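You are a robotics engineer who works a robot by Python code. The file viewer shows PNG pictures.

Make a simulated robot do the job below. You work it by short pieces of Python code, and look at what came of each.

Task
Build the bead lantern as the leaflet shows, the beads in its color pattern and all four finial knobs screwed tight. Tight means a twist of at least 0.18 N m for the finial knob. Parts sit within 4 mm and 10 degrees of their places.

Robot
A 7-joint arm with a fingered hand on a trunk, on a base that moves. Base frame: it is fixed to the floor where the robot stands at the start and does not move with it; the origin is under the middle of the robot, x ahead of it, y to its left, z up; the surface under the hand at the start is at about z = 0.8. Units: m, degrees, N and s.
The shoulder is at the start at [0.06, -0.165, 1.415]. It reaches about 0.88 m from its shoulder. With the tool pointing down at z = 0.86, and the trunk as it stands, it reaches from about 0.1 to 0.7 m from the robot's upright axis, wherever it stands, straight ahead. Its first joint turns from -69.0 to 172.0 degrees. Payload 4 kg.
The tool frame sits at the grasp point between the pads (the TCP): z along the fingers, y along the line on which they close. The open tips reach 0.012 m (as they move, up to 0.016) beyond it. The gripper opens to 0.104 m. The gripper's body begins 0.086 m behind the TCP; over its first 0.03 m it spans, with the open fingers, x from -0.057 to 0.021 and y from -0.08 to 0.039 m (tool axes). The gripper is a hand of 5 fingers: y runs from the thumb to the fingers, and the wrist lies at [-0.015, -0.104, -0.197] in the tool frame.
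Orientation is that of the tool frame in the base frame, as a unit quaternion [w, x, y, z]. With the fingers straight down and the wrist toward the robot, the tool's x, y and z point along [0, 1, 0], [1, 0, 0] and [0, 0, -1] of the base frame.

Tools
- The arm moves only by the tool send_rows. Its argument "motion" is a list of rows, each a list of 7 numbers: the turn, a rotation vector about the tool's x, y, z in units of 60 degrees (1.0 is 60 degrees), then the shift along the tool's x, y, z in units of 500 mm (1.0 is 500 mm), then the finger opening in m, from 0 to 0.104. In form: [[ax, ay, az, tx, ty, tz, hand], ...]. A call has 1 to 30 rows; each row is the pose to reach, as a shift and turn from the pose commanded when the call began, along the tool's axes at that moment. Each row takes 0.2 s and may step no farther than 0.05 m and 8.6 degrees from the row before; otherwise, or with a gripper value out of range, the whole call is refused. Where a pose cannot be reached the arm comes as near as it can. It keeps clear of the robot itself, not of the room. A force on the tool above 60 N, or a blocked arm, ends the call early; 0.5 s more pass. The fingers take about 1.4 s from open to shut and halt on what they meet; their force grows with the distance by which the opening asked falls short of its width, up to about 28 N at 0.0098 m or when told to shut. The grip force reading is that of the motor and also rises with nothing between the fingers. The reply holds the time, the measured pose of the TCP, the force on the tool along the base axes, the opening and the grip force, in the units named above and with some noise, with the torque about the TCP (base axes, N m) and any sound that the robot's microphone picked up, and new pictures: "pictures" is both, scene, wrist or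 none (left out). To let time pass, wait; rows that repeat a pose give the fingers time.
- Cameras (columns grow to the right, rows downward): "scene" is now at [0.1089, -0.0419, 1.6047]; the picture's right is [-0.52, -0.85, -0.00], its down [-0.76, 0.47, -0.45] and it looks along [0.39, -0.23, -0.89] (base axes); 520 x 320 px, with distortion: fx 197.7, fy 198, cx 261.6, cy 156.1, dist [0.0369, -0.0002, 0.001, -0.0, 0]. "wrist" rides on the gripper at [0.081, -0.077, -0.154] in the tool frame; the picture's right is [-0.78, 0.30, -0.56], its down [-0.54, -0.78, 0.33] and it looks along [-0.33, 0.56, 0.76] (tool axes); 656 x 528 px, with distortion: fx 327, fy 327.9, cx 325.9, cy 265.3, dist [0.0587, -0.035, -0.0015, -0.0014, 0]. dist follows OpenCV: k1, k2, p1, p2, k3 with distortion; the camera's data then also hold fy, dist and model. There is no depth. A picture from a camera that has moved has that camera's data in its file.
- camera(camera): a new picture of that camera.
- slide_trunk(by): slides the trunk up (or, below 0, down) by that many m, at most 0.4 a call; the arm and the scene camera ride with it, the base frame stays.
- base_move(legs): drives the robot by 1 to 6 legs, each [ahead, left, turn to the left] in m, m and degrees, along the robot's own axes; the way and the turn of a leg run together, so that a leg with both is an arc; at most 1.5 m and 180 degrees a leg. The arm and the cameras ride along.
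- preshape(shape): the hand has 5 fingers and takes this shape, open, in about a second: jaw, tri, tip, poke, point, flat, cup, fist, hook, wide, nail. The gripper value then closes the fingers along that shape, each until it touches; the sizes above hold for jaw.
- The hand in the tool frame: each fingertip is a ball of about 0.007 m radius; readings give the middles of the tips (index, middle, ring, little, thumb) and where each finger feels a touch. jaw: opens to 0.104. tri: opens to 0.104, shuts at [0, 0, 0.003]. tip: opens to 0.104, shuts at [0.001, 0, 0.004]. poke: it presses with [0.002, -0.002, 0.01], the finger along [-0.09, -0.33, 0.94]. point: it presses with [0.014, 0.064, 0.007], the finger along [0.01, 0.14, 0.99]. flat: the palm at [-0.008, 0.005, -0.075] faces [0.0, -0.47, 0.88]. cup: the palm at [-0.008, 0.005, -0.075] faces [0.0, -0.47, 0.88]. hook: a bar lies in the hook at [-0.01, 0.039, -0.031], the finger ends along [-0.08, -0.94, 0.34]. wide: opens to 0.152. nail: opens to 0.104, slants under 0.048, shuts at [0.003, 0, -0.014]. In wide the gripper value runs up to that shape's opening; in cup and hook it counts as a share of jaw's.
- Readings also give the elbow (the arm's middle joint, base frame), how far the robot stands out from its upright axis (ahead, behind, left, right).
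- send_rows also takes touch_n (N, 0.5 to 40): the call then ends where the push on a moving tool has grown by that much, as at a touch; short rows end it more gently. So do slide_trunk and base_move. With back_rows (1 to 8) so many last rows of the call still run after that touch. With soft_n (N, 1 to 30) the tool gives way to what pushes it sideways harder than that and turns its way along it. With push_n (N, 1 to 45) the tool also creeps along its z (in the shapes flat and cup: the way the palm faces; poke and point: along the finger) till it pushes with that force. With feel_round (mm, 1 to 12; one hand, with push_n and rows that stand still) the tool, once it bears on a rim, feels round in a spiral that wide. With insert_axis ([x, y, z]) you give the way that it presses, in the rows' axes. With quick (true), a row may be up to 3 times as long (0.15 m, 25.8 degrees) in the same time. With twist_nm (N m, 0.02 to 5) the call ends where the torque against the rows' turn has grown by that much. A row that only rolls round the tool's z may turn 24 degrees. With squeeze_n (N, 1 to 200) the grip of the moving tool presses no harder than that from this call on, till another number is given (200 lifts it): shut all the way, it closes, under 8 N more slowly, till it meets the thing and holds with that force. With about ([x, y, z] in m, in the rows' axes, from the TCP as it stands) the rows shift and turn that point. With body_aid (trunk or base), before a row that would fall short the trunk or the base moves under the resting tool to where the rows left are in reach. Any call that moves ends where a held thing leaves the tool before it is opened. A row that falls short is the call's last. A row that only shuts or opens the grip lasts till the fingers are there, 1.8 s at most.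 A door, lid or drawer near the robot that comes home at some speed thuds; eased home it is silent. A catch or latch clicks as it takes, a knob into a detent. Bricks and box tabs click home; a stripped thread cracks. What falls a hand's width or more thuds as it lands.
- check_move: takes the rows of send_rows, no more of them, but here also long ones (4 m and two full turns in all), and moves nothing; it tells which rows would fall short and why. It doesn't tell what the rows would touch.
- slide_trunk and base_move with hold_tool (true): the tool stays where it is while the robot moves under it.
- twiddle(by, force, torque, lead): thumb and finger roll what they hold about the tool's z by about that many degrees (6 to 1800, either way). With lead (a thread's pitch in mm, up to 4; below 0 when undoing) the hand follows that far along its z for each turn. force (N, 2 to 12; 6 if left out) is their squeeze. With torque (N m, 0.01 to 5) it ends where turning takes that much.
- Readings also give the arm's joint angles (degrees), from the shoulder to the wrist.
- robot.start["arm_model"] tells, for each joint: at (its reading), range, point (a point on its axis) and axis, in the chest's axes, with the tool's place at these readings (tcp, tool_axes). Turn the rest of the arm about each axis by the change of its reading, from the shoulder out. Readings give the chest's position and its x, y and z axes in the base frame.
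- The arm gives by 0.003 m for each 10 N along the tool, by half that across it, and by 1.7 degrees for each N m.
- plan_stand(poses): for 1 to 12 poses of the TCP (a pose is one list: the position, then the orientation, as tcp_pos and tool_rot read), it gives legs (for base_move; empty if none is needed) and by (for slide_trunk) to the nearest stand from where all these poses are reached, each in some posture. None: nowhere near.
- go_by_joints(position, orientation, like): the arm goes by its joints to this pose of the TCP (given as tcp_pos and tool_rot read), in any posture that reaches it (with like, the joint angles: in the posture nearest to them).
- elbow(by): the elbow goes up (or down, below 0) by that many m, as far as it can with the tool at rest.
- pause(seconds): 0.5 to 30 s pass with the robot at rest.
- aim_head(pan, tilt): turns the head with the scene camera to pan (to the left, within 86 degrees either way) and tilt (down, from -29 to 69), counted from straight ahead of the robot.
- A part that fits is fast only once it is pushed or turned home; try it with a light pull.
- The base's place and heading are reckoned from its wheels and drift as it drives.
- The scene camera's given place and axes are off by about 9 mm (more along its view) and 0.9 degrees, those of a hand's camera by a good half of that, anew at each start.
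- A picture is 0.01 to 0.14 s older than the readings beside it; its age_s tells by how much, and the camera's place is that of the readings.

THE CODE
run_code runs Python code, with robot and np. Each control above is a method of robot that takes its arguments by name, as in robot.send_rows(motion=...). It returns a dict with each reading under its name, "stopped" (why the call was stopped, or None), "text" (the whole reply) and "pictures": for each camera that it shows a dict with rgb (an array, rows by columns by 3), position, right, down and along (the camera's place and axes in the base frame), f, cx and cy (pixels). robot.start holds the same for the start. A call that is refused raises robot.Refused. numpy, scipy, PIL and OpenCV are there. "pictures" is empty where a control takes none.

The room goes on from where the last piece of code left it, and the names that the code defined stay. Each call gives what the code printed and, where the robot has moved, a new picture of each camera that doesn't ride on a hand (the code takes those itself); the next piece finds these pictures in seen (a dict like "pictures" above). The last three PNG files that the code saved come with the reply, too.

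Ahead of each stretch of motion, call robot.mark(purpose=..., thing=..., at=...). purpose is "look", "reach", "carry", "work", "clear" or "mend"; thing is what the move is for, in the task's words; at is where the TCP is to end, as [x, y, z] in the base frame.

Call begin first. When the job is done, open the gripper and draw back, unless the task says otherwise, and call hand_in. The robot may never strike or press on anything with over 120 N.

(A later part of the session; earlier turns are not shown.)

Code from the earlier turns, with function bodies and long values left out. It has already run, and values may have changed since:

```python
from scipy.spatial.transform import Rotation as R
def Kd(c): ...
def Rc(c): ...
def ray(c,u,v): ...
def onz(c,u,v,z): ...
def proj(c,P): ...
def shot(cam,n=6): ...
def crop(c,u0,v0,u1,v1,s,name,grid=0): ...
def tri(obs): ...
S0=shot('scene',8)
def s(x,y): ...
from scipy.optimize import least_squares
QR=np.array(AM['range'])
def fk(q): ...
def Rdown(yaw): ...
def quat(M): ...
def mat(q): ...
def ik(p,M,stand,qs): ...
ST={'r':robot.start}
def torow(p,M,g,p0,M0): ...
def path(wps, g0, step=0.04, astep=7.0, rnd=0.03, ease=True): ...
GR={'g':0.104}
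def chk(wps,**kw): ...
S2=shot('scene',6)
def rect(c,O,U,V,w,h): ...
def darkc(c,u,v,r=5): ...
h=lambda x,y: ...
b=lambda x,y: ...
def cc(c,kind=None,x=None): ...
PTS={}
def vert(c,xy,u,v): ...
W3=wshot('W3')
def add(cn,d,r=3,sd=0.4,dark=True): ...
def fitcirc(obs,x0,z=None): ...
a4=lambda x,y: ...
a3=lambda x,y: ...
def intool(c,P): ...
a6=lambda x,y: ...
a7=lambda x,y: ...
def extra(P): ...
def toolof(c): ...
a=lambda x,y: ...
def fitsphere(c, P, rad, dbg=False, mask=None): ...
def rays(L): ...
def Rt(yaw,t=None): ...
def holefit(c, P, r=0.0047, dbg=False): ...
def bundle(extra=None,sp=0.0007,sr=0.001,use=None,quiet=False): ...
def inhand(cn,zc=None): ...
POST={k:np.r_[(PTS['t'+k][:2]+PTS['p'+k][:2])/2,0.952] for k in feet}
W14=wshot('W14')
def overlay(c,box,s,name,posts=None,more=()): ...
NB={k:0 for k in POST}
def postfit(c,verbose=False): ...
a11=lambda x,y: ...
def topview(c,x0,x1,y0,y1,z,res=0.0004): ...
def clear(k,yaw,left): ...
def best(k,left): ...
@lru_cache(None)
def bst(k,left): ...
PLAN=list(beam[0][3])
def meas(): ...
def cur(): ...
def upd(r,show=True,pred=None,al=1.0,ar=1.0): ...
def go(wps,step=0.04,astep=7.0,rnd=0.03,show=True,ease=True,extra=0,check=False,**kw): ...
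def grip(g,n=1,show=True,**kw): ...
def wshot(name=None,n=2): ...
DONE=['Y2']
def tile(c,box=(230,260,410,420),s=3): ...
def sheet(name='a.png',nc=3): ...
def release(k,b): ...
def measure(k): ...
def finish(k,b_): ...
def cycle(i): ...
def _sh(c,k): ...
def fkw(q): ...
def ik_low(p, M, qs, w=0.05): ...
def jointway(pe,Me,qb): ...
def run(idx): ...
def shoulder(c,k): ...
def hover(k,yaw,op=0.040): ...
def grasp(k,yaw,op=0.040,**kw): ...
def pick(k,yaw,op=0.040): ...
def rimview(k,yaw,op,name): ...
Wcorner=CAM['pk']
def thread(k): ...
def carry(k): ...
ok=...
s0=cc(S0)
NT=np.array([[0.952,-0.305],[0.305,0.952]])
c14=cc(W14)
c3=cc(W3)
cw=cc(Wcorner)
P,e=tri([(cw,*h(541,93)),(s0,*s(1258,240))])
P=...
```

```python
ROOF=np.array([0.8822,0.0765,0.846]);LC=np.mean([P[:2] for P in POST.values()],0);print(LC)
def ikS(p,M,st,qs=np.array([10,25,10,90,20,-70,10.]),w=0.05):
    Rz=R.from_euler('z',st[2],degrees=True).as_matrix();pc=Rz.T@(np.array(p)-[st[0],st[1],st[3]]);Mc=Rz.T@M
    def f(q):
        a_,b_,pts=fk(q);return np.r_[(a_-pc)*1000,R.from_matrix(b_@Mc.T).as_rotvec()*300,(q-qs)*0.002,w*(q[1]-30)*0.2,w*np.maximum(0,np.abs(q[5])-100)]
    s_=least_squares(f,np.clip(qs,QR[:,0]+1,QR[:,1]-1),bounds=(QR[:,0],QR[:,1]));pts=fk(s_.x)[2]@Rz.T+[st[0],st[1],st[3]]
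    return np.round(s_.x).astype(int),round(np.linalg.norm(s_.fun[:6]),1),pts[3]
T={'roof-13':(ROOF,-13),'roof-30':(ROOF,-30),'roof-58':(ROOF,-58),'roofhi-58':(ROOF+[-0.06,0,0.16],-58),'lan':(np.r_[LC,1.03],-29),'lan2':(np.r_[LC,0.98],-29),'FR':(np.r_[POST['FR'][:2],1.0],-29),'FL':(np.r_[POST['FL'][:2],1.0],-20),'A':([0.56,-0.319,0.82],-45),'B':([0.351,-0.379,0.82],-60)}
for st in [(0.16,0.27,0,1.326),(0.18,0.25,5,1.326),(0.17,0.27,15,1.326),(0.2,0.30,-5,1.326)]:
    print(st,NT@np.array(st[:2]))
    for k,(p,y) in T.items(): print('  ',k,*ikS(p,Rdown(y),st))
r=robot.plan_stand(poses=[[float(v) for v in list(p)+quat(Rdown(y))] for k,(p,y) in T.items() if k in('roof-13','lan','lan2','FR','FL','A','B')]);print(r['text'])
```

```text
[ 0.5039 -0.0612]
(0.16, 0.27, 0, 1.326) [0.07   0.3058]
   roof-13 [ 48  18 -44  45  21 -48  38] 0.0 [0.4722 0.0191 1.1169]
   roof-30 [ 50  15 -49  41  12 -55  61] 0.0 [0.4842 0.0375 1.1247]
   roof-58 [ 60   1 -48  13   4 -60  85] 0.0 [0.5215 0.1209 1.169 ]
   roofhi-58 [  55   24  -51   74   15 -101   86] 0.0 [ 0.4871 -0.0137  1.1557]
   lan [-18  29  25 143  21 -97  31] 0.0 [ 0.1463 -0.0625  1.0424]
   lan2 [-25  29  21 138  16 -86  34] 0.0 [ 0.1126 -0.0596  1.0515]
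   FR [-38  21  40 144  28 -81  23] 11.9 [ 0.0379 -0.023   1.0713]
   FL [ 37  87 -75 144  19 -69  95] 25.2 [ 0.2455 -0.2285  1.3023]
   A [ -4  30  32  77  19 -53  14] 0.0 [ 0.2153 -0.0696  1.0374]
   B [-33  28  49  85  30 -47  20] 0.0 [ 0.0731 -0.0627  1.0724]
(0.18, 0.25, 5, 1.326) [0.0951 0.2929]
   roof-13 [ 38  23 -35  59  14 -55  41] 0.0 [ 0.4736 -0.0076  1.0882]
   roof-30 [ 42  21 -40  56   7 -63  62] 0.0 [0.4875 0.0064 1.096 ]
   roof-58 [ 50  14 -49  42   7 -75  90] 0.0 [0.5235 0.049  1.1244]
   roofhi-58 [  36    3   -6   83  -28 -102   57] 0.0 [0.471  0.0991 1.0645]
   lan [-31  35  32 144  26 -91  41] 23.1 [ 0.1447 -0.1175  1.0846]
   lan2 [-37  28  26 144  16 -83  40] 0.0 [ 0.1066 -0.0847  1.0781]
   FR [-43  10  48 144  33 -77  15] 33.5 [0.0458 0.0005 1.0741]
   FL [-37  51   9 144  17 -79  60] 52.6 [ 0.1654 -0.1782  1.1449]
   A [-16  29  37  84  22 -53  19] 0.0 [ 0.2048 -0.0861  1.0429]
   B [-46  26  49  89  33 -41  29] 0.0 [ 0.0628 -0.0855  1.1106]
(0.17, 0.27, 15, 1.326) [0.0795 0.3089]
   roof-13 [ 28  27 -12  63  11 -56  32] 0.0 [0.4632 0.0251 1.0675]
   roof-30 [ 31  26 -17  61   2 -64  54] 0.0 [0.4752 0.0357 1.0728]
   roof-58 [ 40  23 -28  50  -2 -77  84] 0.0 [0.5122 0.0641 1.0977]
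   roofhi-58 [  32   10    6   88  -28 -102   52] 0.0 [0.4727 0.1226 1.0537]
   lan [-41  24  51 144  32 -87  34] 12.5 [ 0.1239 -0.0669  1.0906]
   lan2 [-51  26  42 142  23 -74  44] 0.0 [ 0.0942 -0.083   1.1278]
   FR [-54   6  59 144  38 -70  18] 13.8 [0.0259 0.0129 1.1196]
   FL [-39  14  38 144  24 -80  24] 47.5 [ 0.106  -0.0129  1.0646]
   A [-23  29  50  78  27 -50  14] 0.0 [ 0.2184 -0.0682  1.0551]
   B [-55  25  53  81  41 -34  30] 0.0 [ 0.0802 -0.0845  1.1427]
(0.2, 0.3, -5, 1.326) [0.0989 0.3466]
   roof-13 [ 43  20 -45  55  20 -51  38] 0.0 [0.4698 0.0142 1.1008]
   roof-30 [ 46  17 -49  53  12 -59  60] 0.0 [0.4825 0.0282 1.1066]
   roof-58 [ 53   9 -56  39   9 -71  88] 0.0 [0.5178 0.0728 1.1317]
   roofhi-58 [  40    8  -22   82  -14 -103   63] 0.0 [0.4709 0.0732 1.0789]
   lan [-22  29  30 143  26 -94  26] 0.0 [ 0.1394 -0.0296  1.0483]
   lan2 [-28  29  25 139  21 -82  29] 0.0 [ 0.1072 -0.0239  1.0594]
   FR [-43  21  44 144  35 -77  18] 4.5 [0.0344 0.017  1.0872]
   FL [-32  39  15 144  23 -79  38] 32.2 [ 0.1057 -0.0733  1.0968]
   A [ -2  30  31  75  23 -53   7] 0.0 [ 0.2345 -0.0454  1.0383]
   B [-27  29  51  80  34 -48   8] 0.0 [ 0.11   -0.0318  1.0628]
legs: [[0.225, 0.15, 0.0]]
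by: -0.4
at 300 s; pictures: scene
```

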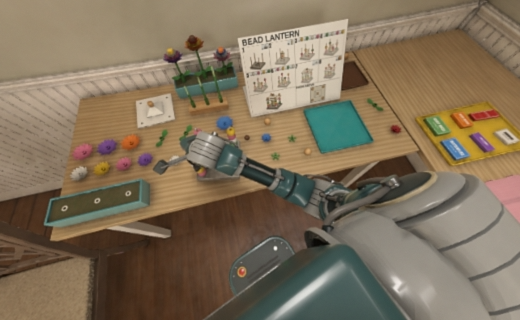

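```python
p,M=cur()
robot.mark(purpose='clear',thing='white bead',at=[0.49,0.0,1.02])
go([(np.r_[p[:2],0.985],M,0.041),([0.49,0.0,1.02],Rdown(-10),0.05)],rnd=0.02,check=True)
WL=wshot('WL',3);SL=shot('scene',4)
robot.mark(purpose='reach',thing='roof',at=[0.882,0.0765,0.847])
r=upd(robot.preshape(shape='tri'),al=0.3,ar=0.3);GR['g']=0.104;print(r['fingertips'])
r=upd(robot.base_move(legs=[[0.19,0.22,10]]));print(r['text'])
Wd=wshot('Wd',3)
crop(WL,0,0,656,528,2,'a.png',50);crop(Wd,0,0,656,528,2,'b.png',50)
```

```text
t 301.8 p [0.4904 0.0002 1.0203] dp [1.2 0.7 0.9] dr [0.12 0.07 0.33] F [0.1, 0.7, 0.2] w 0.0488 gf 0.1 stop None q [  30   12  -44  117    0 -108   53]
t 302.7 p [0.4908 0.0004 1.0204] dp [1.1 0.6 0.4] dr [ 0.2  -0.    0.06] F [0.5, -0.6, 0.4] w 0.0989 gf 0.0 stop None q [  30   12  -44  116    0 -108   53]
[[0.0076, 0.0583, 0.0033], [-0.009, 0.0518, 0.0044], [-0.0255, -0.0069, -0.0563], [-0.0354, -0.0083, -0.0611], [-0.0004, -0.0592, 0.0013]]
t 305.4 p [0.6565 0.3205 1.0197] dp [165.7 320.2  -0.7] dr [ 0.07 -0.02 -9.52] F [0.2, 0.4, -0.3] w 0.1017 gf 0.1 stop None q [  30   12  -44  117    0 -108   53]
clock: 305.4
tcp_pos: [0.6566, 0.3205, 1.02]
tool_rot: [-0.001, 0.711, 0.703, -0.001]
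ft_force: [0.2, 0.4, -0.3]
moment: [0.02, 0.01, 0.0]
grip_width: 0.1017
gripper_force: 0.1
shape: tri
fingertips: [[0.0085, 0.0589, 0.0038], [-0.0093, 0.059, 0.004], [-0.0255, -0.0069, -0.0563], [-0.0354, -0.0083, -0.0611], [-0.0004, -0.0592, 0.0013]]
joint angles: [30.2, 12.0, -44.3, 116.6, -0.3, -108.1, 53.4]
elbow: [0.45, 0.0607, 1.0415]
trunk travel left (down, up): [-0.821, 0.089]
robot x, y, heading: [0.1787, 0.2373, 9.8]
stands out: [0.566, 0.24, 0.24, 0.295]
chest position: [0.1771, 0.2374, 1.3259]
chest axes: [[0.9858, 0.1677, -0.0021], [-0.1677, 0.9858, 0.0014], [0.0023, -0.001, 1.0]]
head pan, tilt: [-31.6, 63.0]
at 305 s; pictures: scene, a.png, b.png
```

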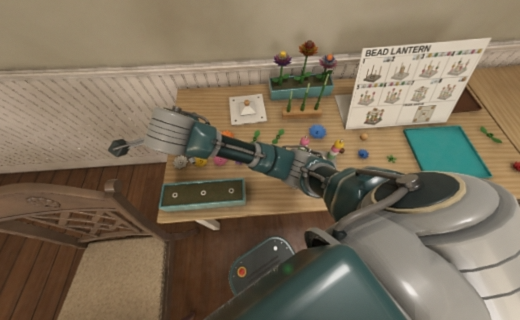

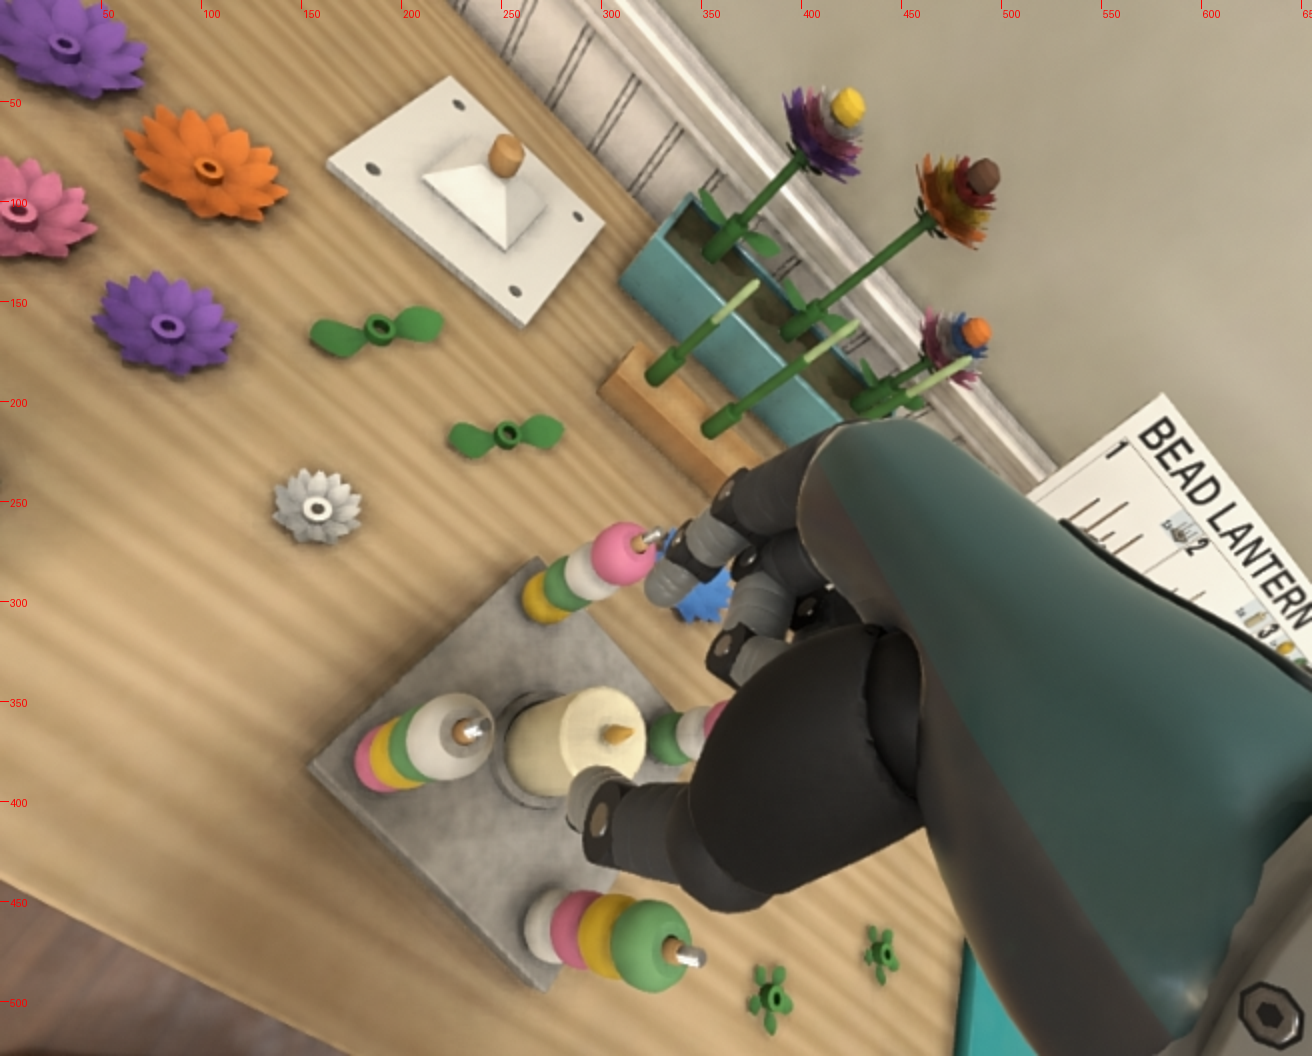

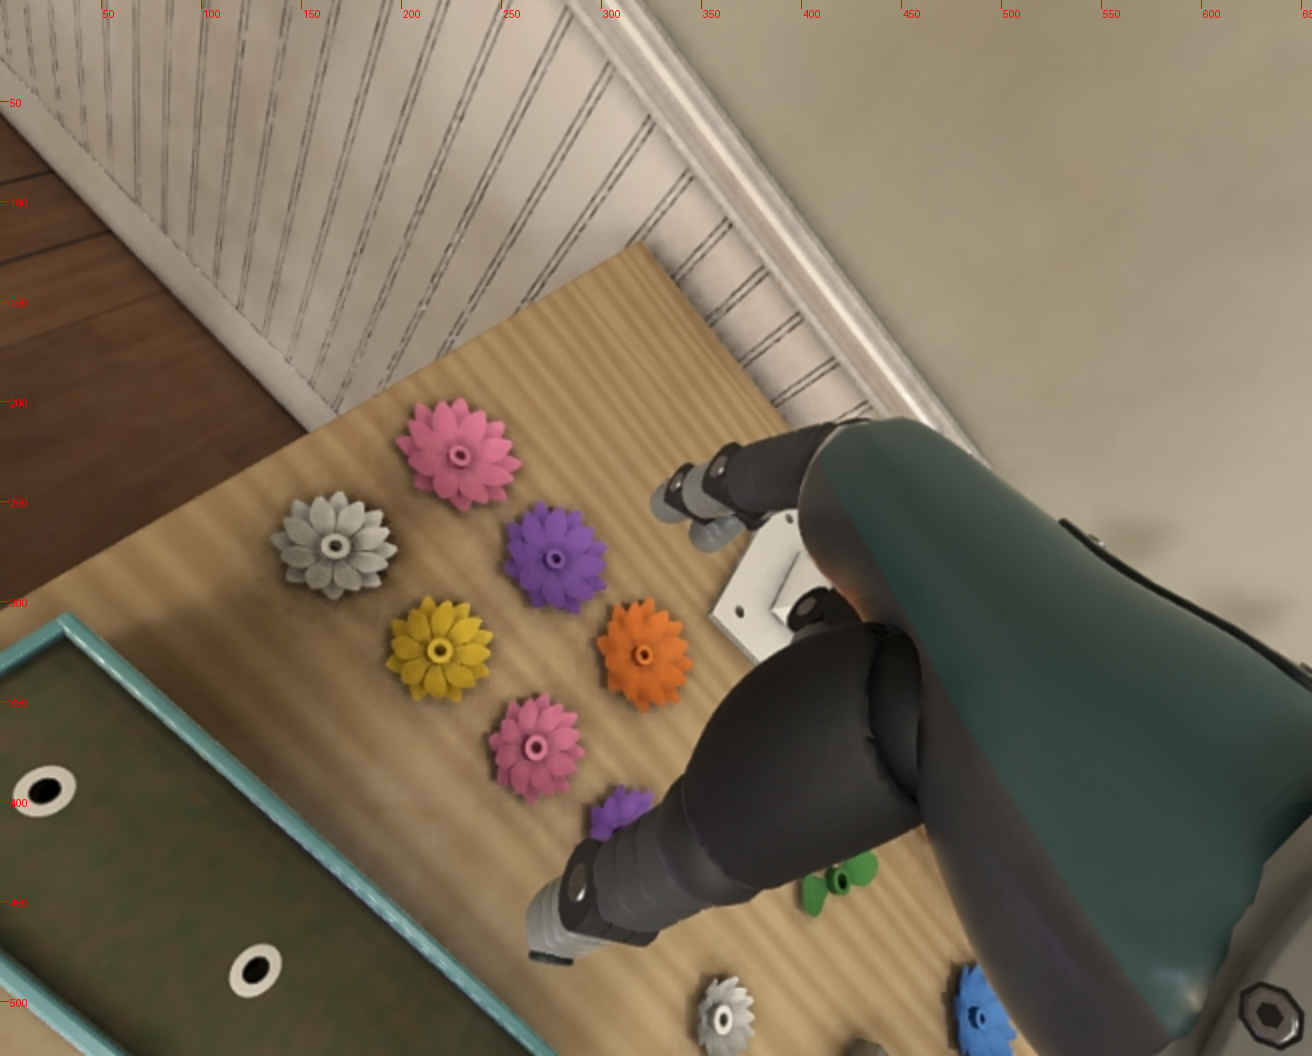

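```python
def drift(c,d,r=5):
    A=[];B=[]
    for k,uv in d.items():
        P=onz(c,*darkc(c,*uv,r),PTS[k][2]);A.append(PTS[k][:2]);B.append(P[:2]);print(k,np.round((P-PTS[k])[:2]*1000,1))
    A=np.array(A);B=np.array(B);a_,b_=A-A.mean(0),B-B.mean(0);th=np.arctan2((a_[:,0]*b_[:,1]-a_[:,1]*b_[:,0]).sum(),(a_*b_).sum())
    Rm=np.array([[np.cos(th),-np.sin(th)],[np.sin(th),np.cos(th)]]);print('turn',np.degrees(th));return Rm,B.mean(0)-Rm@A.mean(0)
DR=drift(cc(Wd),{'fY':h(440,650),'fP':h(536,747),'fO':h(644,654),'fV2':h(556,558),'fW':h(723,1019),'rFL':h(739,611),'rBL':h(789,518)},4)
def W2O(P): return np.r_[DR[0]@np.array(P[:2])+DR[1],P[2:]]
RO=W2O(ROOF);print(RO)
stand=(0.177,0.2374,9.7,1.326)
for p_,y in (([0.80,0.12,1.03],-72),(np.r_[RO[:2],0.9],-58),(RO,-58),(RO,-50)): print(ikS(p_,Rdown(y),stand))
wp=[([0.79,0.135,1.04],Rdown(-72),0.06)]
chk(wp+[(np.r_[RO[:2],0.93],Rdown(-58),0.05),(RO,Rdown(-58),0.04)],astep=7.5)
Sd=shot('scene',6);crop(Sd,260,20,520,180,6,'a.png',20)
```

```text
fY [-0.3 -2.3]
fP [ 0.8 -0.2]
fO [-0.3 -0.9]
fV2 [-1.1 -3.8]
fW [0.6 1.5]
rFL [-0.6 -1. ]
rBL [-1.6 -2. ]
turn -0.303953708195482
[0.8812 0.0746 0.846 ]
(array([  39,  -17,   13,   84,  -59, -102,   57]), np.float64(0.0), array([0.466 , 0.2189, 1.0855]))
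(array([ 46,  21, -39,  57,   4, -86,  86]), np.float64(0.0), array([0.522 , 0.0224, 1.1162]))
(array([ 47,  18, -43,  46,   4, -78,  90]), np.float64(0.0), array([0.5229, 0.0381, 1.1129]))
(array([ 44,  20, -40,  51,   3, -74,  83]), np.float64(0.0), array([0.5114, 0.025 , 1.1029]))
17 every row is in reach
fingertips at the last pose, as now bent (base frame): [[0.92, 0.029, 0.844], [0.905, 0.02, 0.843], [0.856, 0.067, 0.903], [0.846, 0.062, 0.909], [0.85, 0.124, 0.845]]
at 305 s; pictures: scene, a.png
```

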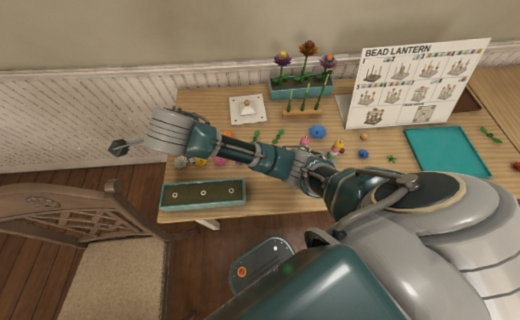

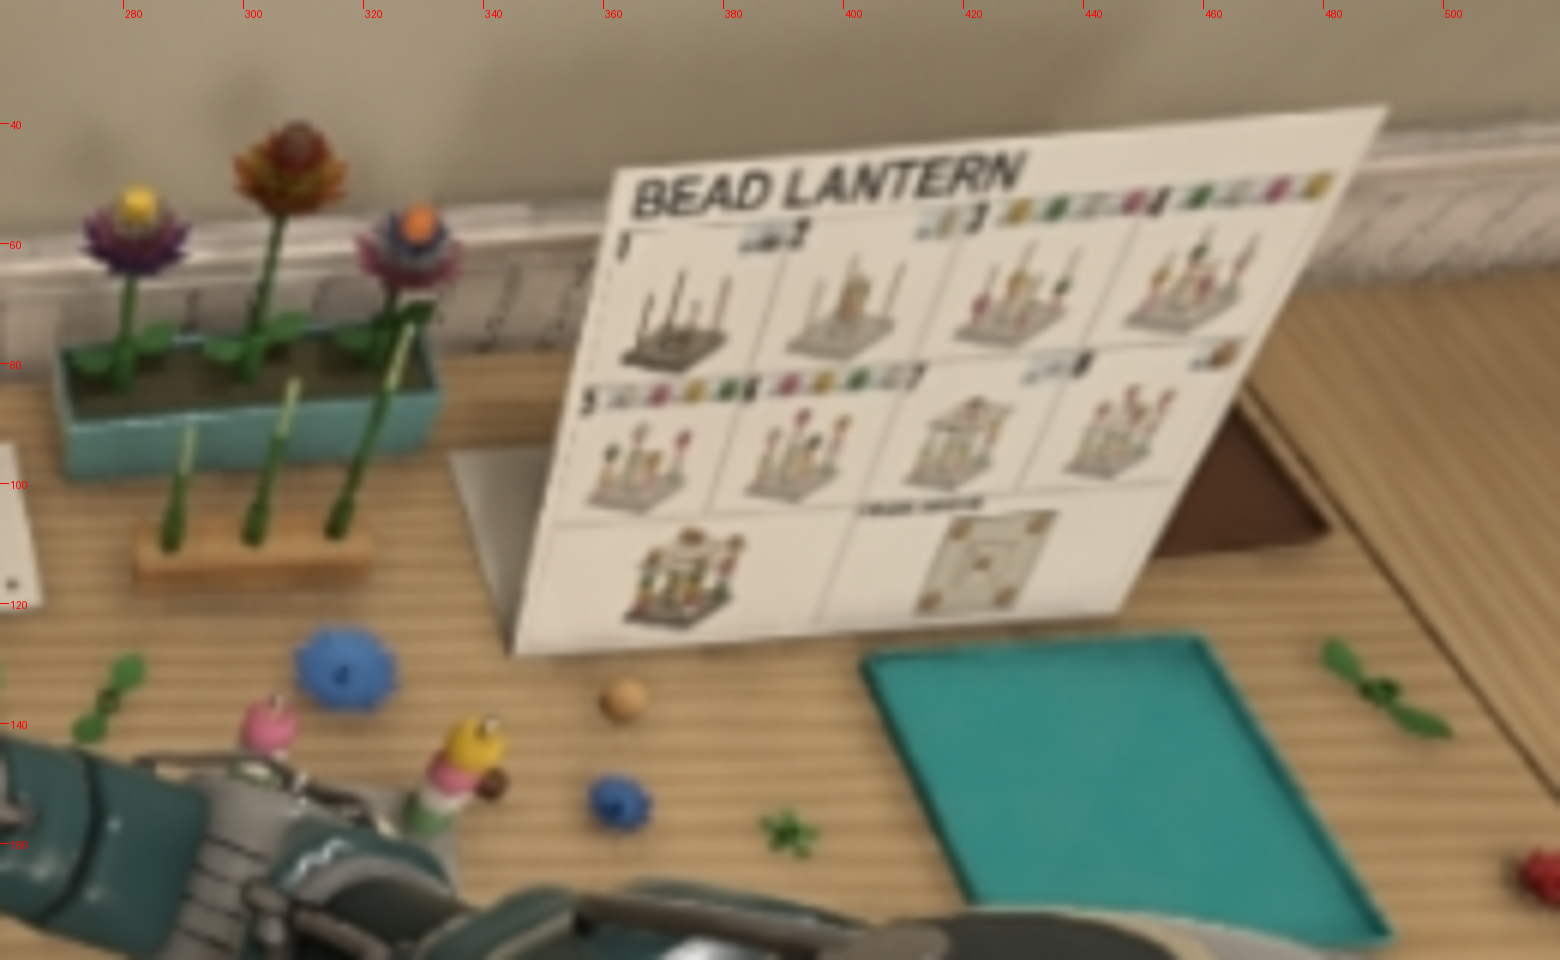

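```python
robot.mark(purpose='reach',thing='roof',at=[float(RO[0]),float(RO[1]),0.847])
go([([0.835,0.115,1.0],Rdown(-72),0.06)],astep=7.5,check=True)
Wk=wshot('Wk',5);crop(Wk,0,0,656,528,2,'a.png',50);crop(Wk,330,40,560,230,6,'b.png',10);print(ST['r']['elbow'])
```

```text
t 308.1 p [0.8343 0.1157 0.9997] dp [-1.1  1.  -0.5] dr [ 0.17 -0.05 -0.11] F [0.3, 0.3, -0.1] w 0.0607 gf 0.0 stop None q [  44   10  -21   73  -17 -113   84]
[0.5127, 0.0754, 1.0951]
at 308 s; pictures: scene, a.png, b.png
```

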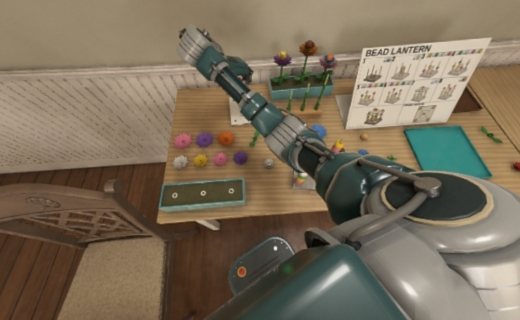

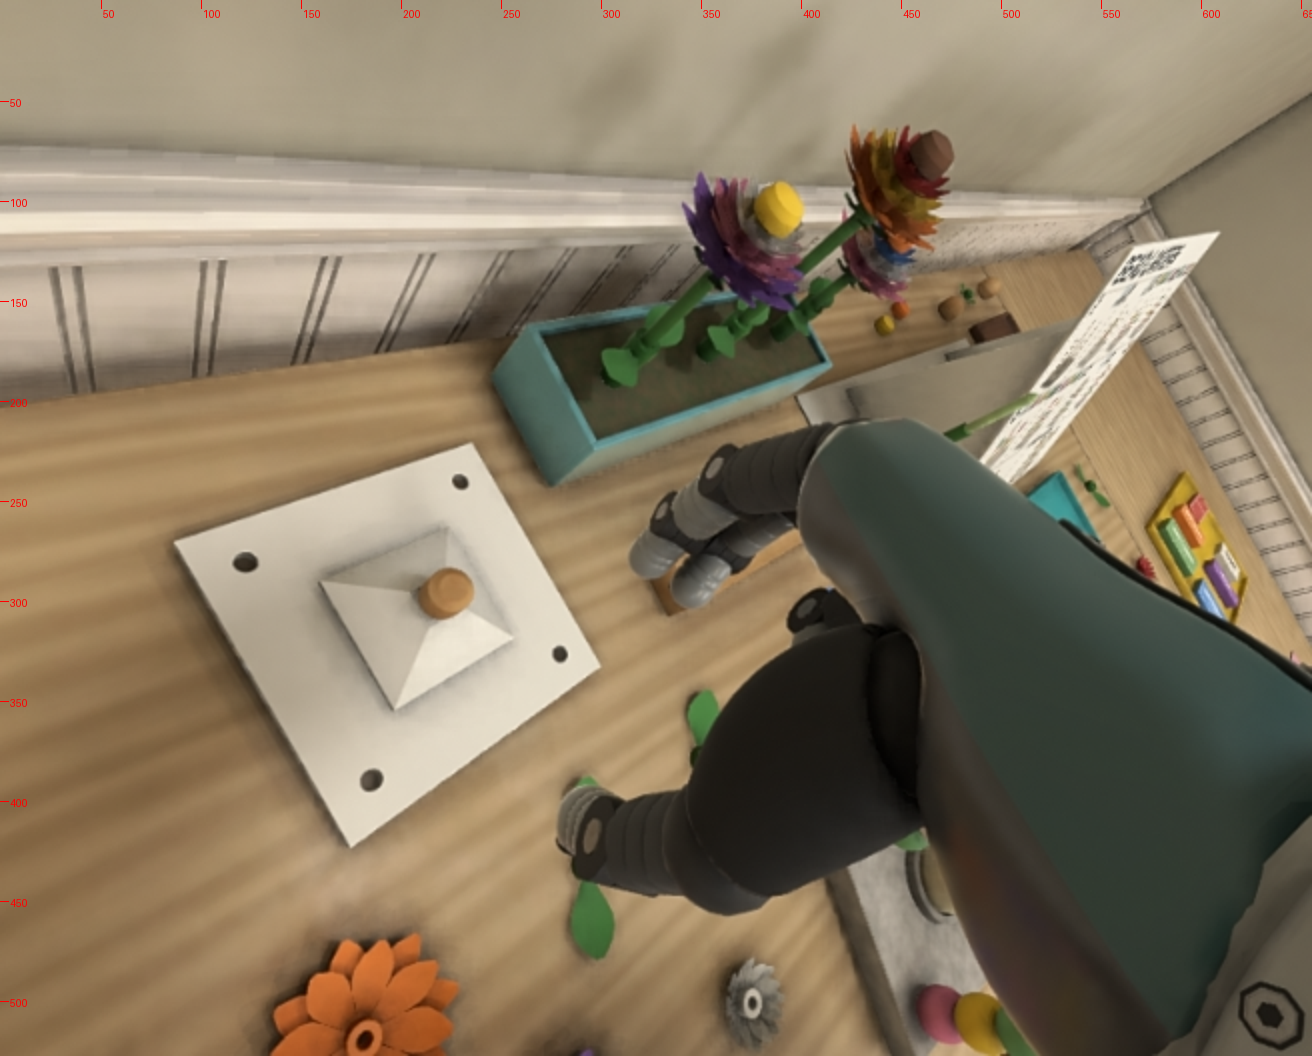

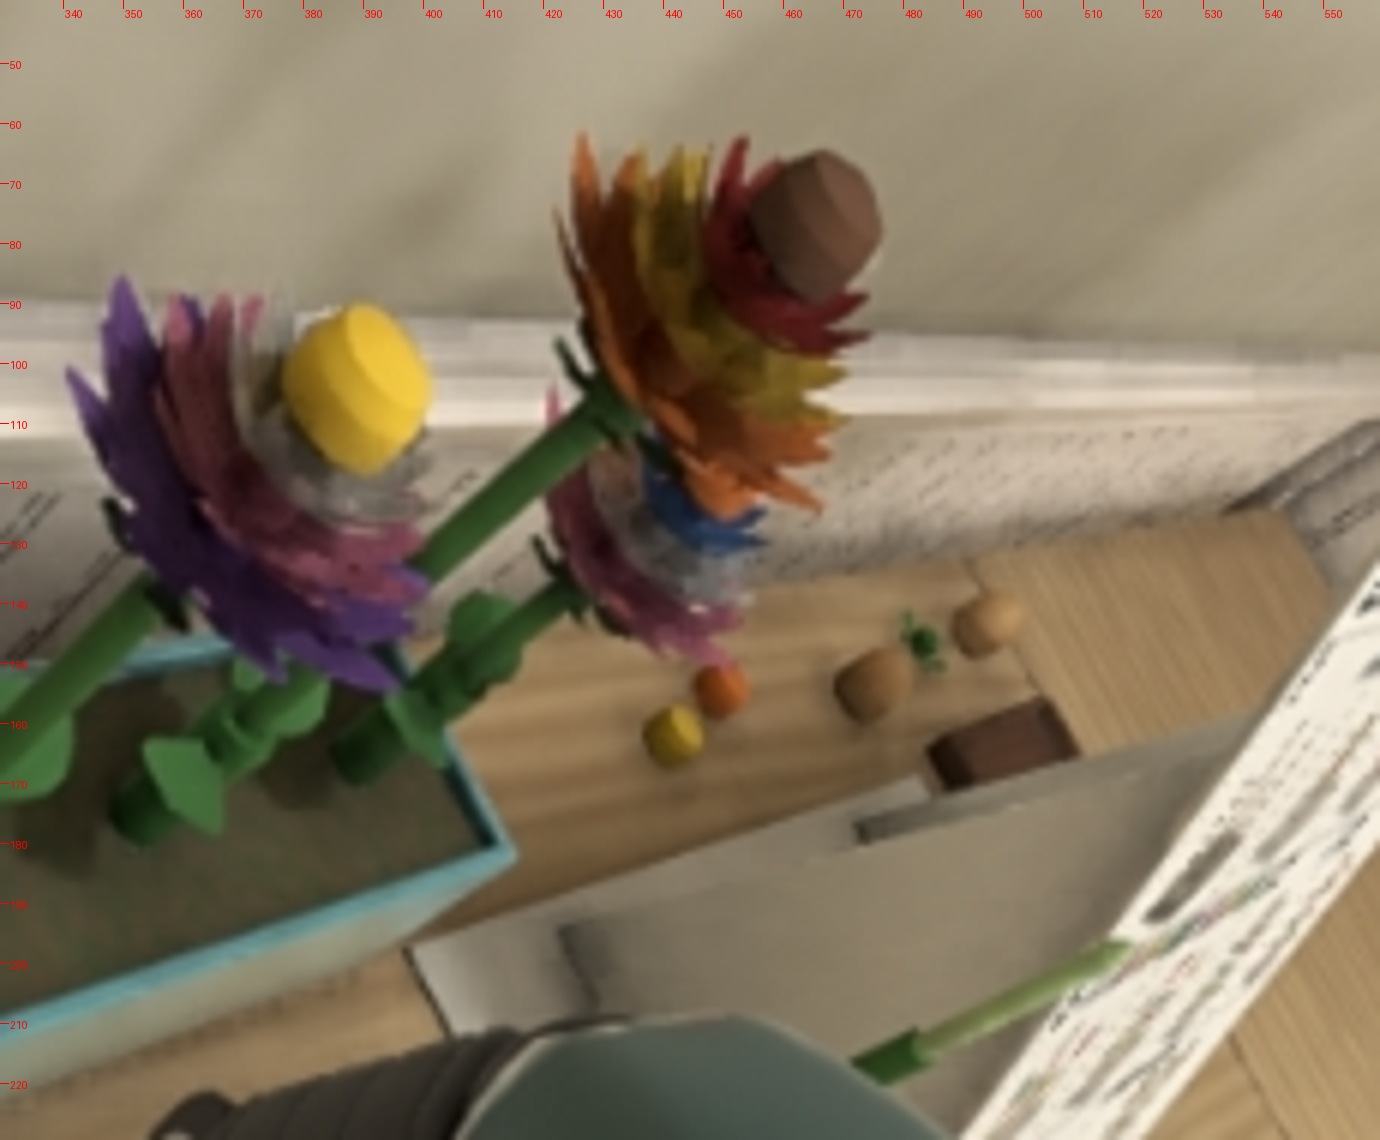

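```python
ck=cc(Wk);ak=lambda x,y:(330+x/6-.5,40+y/6-.5)
def O2W(P): return np.r_[DR[0].T@(np.array(P[:2])-DR[1]),P[2:]]
for k,(uv,z) in {'D':(ak(873,684),0.816),'C':(ak(987,624),0.816),'sepal':(ak(925,641),0.808),'yellow':(ak(674,735),0.81),'orange':(ak(720,690),0.81),'foot L':(ak(405,950),0.803),'foot R':(ak(918,775),0.803),'brown tray':(ak(930,750),0.815),'back edge':(ak(800,580),0.802),'back corner':(ak(965,562),0.802)}.items():
    P=O2W(onz(ck,*uv,z));print(k,P,NT@P[:2])
P,e=tri([(cc(Wcorner),*h(541,93)),(cc(S0),*s(1258,240))]);print(P)
RH={}
for k,uv in {'rBL':h(245,562),'rBR':h(460,482),'rFR':h(560,654),'rFL':h(371,779)}.items():
    x,r_,n=holefit(ck,onz(ck,*uv,0.809),0.0048);RH[k]=x;print(k,x,r_,n)
def sq(P):
    P=np.array(P)[:,:2];c_=P.mean(0);d=P-c_;a_=np.angle(np.mean((d[:,0]+1j*d[:,1])**4))/4;return c_,np.degrees(a_),np.linalg.norm(d,axis=1)
print(sq(list(RH.values())),sq(list(POST.values())))
crop(Wk,180,260,270,340,12,'a.png',10)
```

```text
D [ 0.7336 -0.7171  0.816 ] [ 0.9171 -0.459 ]
C [ 0.7009 -0.8736  0.816 ] [ 0.9337 -0.6179]
sepal [ 0.7199 -0.8192  0.808 ] [ 0.9352 -0.5603]
yellow [ 0.7878 -0.5499  0.81  ] [ 0.9177 -0.2833]
orange [ 0.7846 -0.6053  0.81  ] [ 0.9315 -0.337 ]
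foot L [ 0.8102 -0.3301  0.803 ] [ 0.872  -0.0671]
foot R [ 0.6848 -0.7343  0.803 ] [ 0.8758 -0.4902]
brown tray [ 0.6928 -0.7285  0.815 ] [ 0.8818 -0.4822]
back edge [ 0.7849 -0.7572  0.802 ] [ 0.9782 -0.4815]
back corner [ 0.722  -0.9443  0.802 ] [ 0.9754 -0.6788]
[ 0.7051 -0.8931  0.8044]
rBL [0.9545 0.1157 0.809 ] 0.004778061734395122 47
rBR [0.9271 0.0033 0.809 ] 0.004776352637591951 47
rFR [0.8147 0.0312 0.809 ] 0.004720436167716261 46
rFL [0.8421 0.1435 0.809 ] 0.004854261392712665 48
(array([0.8846, 0.0734]), np.float64(31.187031627812477), array([0.0817, 0.082 , 0.0817, 0.082 ])) (array([ 0.5039, -0.0612]), np.float64(16.293151874345753), array([0.082 , 0.0818, 0.0818, 0.0816]))
at 308 s; pictures: a.png
```

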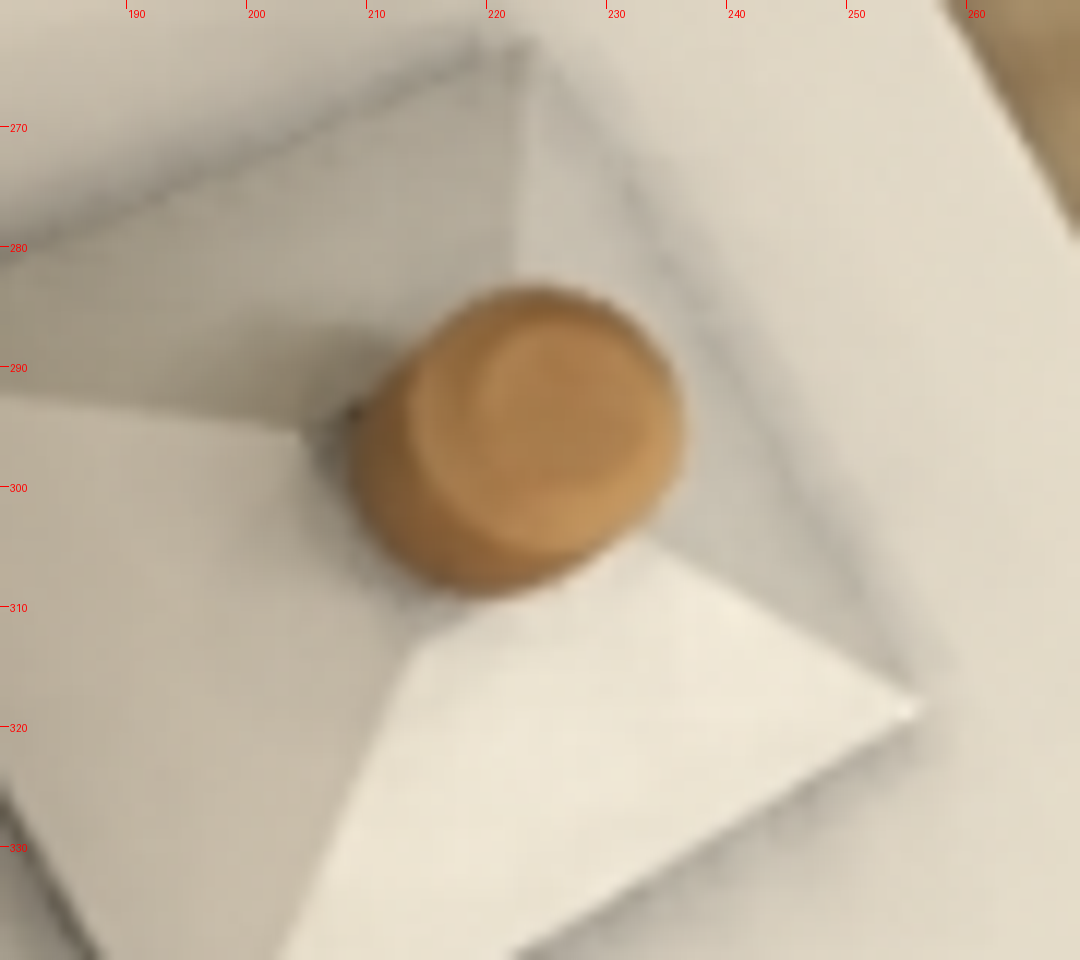

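```python
RC=sq(list(RH.values()))[0]
for uv in [(226.5,293),(225,294.5),(220,298.3)]: print(vert(ck,RC,*uv))
print('radius',11.3/327*np.linalg.norm(np.r_[RC,0.84]-ck['position']))
MR=Rdown(-58);HT=np.array([-0.001,-0.002,0.0])
tg=np.r_[RC,0.846]-MR@HT
go([(tg+[0,0,0.085],MR,0.046),(tg+[0,0,0.04],MR,0.044)],check=True,step=0.035)
Wr=wshot('Wr',3);c=cc(Wr);R2={}
for k in RH:
    x,r_,n=holefit(c,RH[k],0.0048);R2[k]=x;print(k,x,round(r_,4),n,proj(c,x))
print(ST['r']['fingertips'])
crop(Wr,0,0,656,528,2,'a.png',50)
```

```text
(np.float64(0.8587383690855918), np.float64(6.204821050836173e-05))
(np.float64(0.8541817482050038), np.float64(0.00013763792937491743))
(np.float64(0.8401105047770759), np.float64(6.395515660729168e-05))
radius 0.011729495432116682
t 309.9 p [0.8868 0.0722 0.8868] dp [ 0.9 -0.1  2.2] dr [-0.17 -0.18 -0.23] F [-0.2, -0.2, 0.6] w 0.0439 gf 0.0 stop None q [ 44  13 -23  53 -12 -83  79]
rBL [0.9518 0.1163 0.809 ] 0.0049 48 [[156.6523 306.4099]]
rBR [0.9244 0.0052 0.809 ] 0.0048 48 [[301.1565 275.7126]]
rFR [0.8136 0.0326 0.809 ] 0.0056 23 [[345.834  408.7683]]
rFL [0.8404 0.1439 0.809 ] 0.0049 48 [[203.4033 496.7129]]
[[0.0092, 0.0292, 0.0044], [-0.0093, 0.0286, 0.0041], [-0.0254, -0.0067, -0.0549], [-0.036, -0.0077, -0.0621], [0.0008, -0.0307, 0.0035]]
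at 310 s; pictures: scene, a.png
```

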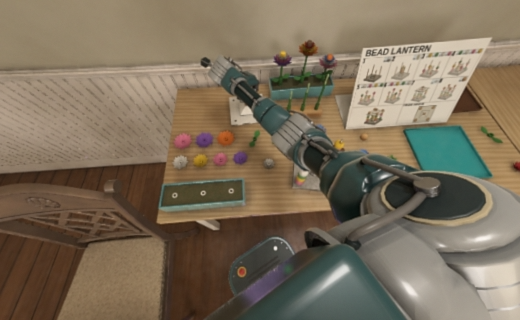

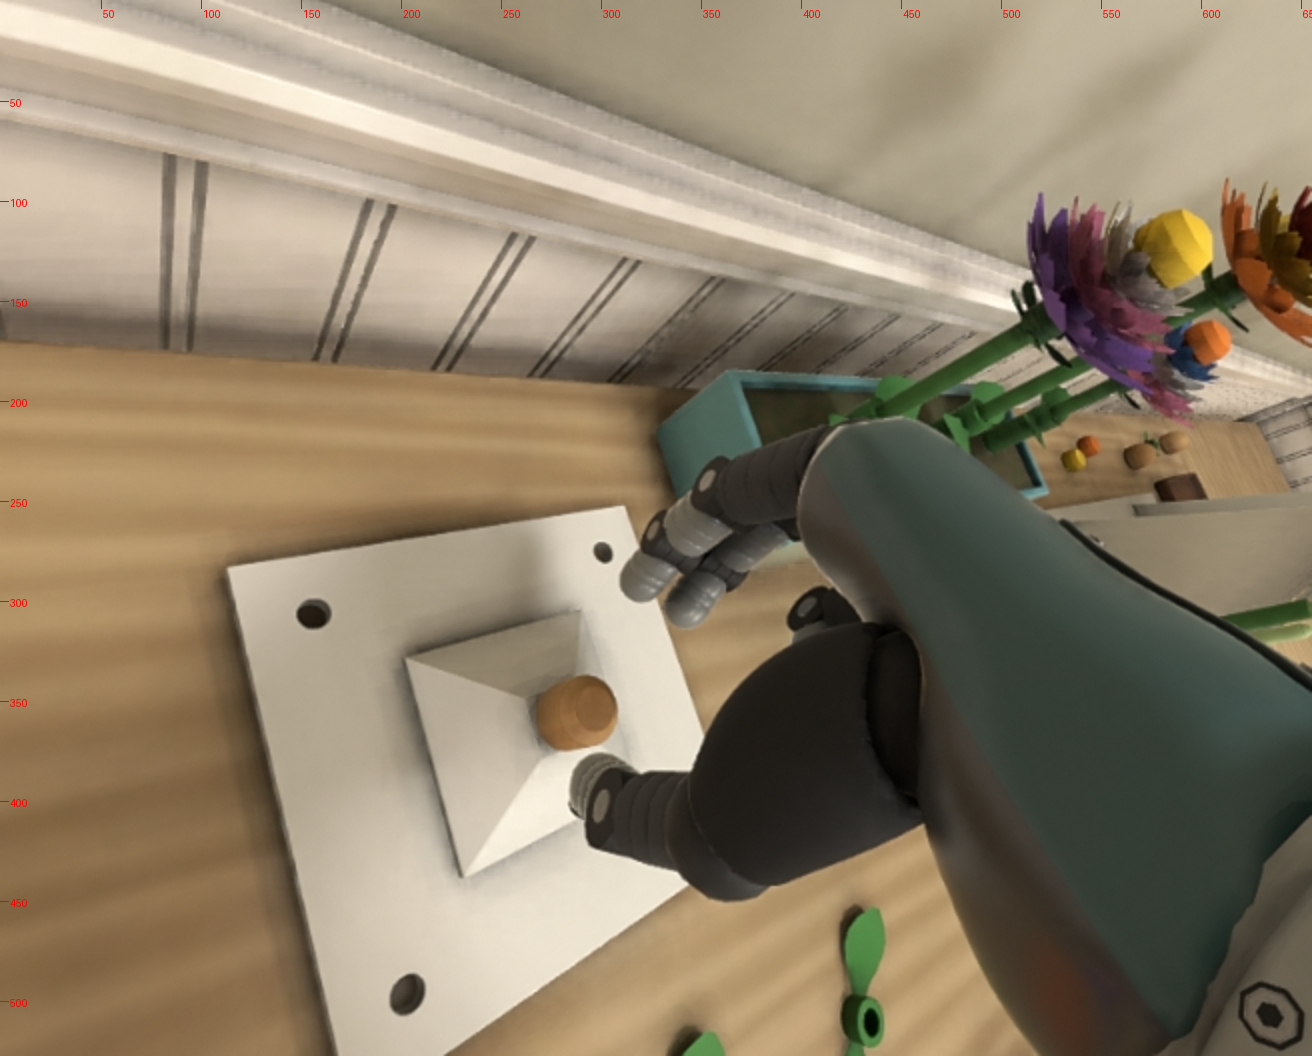

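```python
RAD=0.0818
def sqpts(x): return np.array([[x[0]+RAD*np.cos(x[3]+i*np.pi/2),x[1]+RAD*np.sin(x[3]+i*np.pi/2),x[2]] for i in range(4)])
def fitroof(c,x0,minn=38):
    x=np.array(x0,float)
    for it in range(2):
        uv=[];ii=[]
        for i,P in enumerate(sqpts(x)):
            u,v=proj(c,P)[0]
            if not(10<u<645 and 10<v<516): continue
            y,r_,n=holefit(c,P,0.0048)
            if n>=minn and abs(r_-0.0048)<0.0005: uv.append(proj(c,y)[0]);ii.append(i)
        s_=least_squares(lambda y:(proj(c,sqpts(y)[ii])-uv).ravel(),x,x_scale=0.001);x=s_.x
    return x,ii,np.round(s_.fun,2)
x,ii,e=fitroof(c,[0.8825,0.0745,0.809,np.radians(31.2)]);print(x,np.degrees(x[3]),ii,e)
tg=np.r_[x[:2],x[2]+0.042]
go([(tg+[0,0,0.02],MR,0.04),(tg,MR,0.038)],step=0.02,rnd=0.005,check=True)
Wr2=wshot('Wr2',3);c=cc(Wr2);x2,ii,e=fitroof(c,x);print(x2,np.degrees(x2[3]),ii,e,intool(c,x2[:3]))
crop(Wr2,100,180,450,528,3,'a.png',50)
```

```text
[0.8821 0.0736 0.8071 0.5432] 31.12553346512566 [0, 1, 3] [-0.16  0.08  0.01 -0.1   0.21  0.04]
t 311.4 p [0.8827 0.0737 0.8493] dp [1.7 0.4 0.7] dr [-0.2  -0.19 -0.24] F [-0.2, 0.4, 0.5] w 0.0387 gf 0.0 stop None q [ 43  12 -24  47 -13 -78  81]
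[0.8821 0.0743 0.8086 0.5432] 31.123007771397102 [0, 1] [ 0.  0. -0. -0.] [-0.0002 -0.0008  0.0408]
at 311 s; pictures: scene, a.png
```

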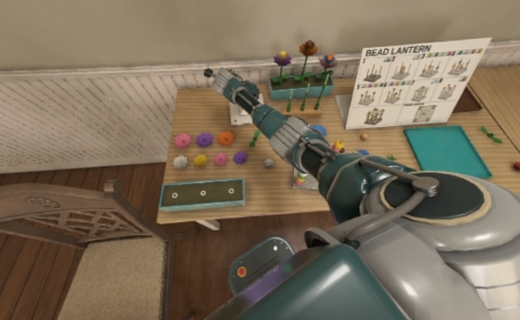

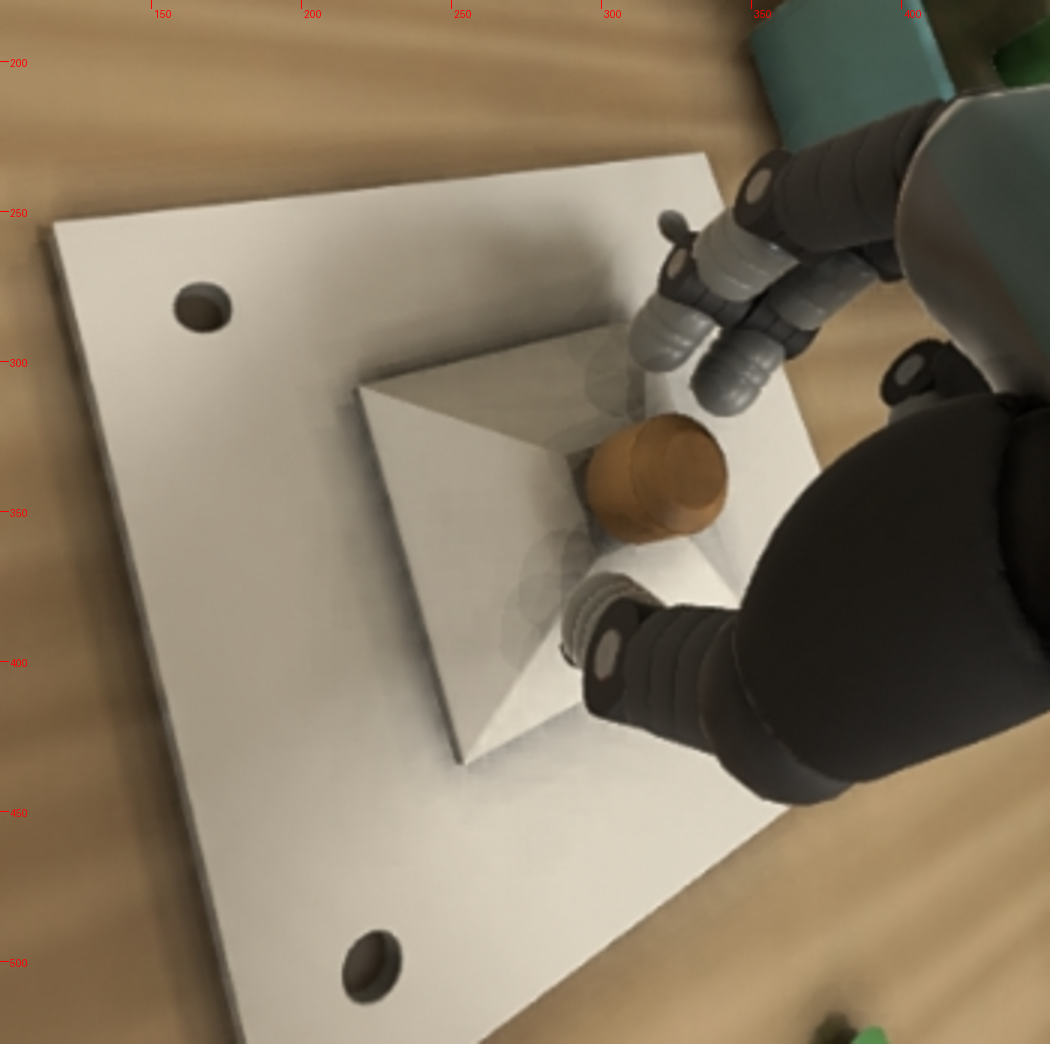

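```python
r=grip(0.0,squeeze_n=14);print(r['fingertips'],r.get('touch'))
assert 0.012<r['grip_width']<0.028
Wr3=wshot('Wr3',2)
def fitroof(c,x0,minn=38):
    x=np.array(x0,float)
    for it in range(2):
        uv=[];ii=[]
        for i,P in enumerate(sqpts(x)):
            u,v=proj(c,P)[0]
            if not(10<u<645 and 10<v<516) or (u>320 and v>330): continue
            y,r_,n=holefit(c,P,0.0048)
            if n>=minn and abs(r_-0.0048)<0.0005: uv.append(proj(c,y)[0]);ii.append(i)
        s_=least_squares(lambda y:np.r_[(proj(c,sqpts(y)[ii])-uv).ravel(),(y-x0)*10],x,x_scale=0.001);x=s_.x
    return x,ii,np.round(s_.fun[:-4],2)
c=cc(Wr3);x3,ii,e=fitroof(c,x2);print(x3,np.degrees(x3[3]),ii,e,intool(c,x3[:3]))
RT=np.array([intool(c,P) for P in sqpts(x3)]);print(RT)
yawP=-58+(16.3+90-np.degrees(x3[3]));print('place yaw',yawP)
robot.mark(purpose='carry',thing='roof',at=[0.504,-0.061,0.985])
p,M=cur();hd=np.radians(9.8);Q=np.array([0.1787,0.2373])+np.array([[np.cos(hd),-np.sin(hd)],[np.sin(hd),np.cos(hd)]])@[0.512,-0.061]
go([(p+[0,0,0.05],MR,0),([0.82,0.135,0.97],Rdown(-45),0),(np.r_[Q,1.035],Rdown(yawP+9.8),0)],step=0.03,astep=6,check=True)
Wr4=wshot('Wr4',2);c=cc(Wr4);p,M=cur();Pq=RT@M.T+p;cq,aq,_=sq(Pq)
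x4,ii,e=fitroof(c,[*cq,Pq[:,2].mean(),np.radians(aq)]);print(x4,np.degrees(x4[3]),aq,ii,e,intool(c,x4[:3]),ST['r']['elbow'])
crop(Wr4,0,0,656,528,2,'a.png',50)
```

```text
t 312.9 p [0.8831 0.0737 0.8495] dp [ 1.3 -0.1  0.6] dr [-0.14 -0.12 -0.15] F [-0.8, 0.1, -0.6] w 0.0157 gf 8.2 stop None q [ 43  12 -24  47 -13 -78  81]
[[0.0089, 0.0115, 0.0047], [-0.0088, 0.0143, 0.0038], [-0.0254, -0.0067, -0.0549], [-0.036, -0.0077, -0.0621], [-0.0002, -0.0175, 0.0022]] [[0.0058, 0.0074, 0.004], [-0.0059, 0.008, 0.0032], None, None, [0.0001, -0.011, 0.0033]]
[0.8818 0.0751 0.8084 0.545 ] 31.224009929248098 [0, 1, 3] [-0.08  0.09 -0.02 -0.07  0.16 -0.02] [-0.0003 -0.0019  0.0412]
[[ 0.0815 -0.0006  0.041 ]
 [ 0.001  -0.0837  0.041 ]
 [-0.0821 -0.0032  0.0413]
 [-0.0016  0.0799  0.0413]]
place yaw 17.0759900707519
t 317.4 p [0.6936 0.2643 1.0358] dp [ 0.  -0.   1.1] dr [-0.02  0.02  0.27] F [0.5, 0.3, -0.8] w 0.0133 gf 14.3 stop None q [ 30  26 -33 118  26 -92  26]
[0.6928 0.2641 0.9945 0.415 ] 23.77611395526778 25.891624500699088 [0, 1, 2] [ 0.76 -0.4  -0.25  0.64 -0.25 -0.3 ] [ 0.0002 -0.0009  0.0413] [0.4558, -0.021, 1.0656]
at 317 s; pictures: scene, a.png
```

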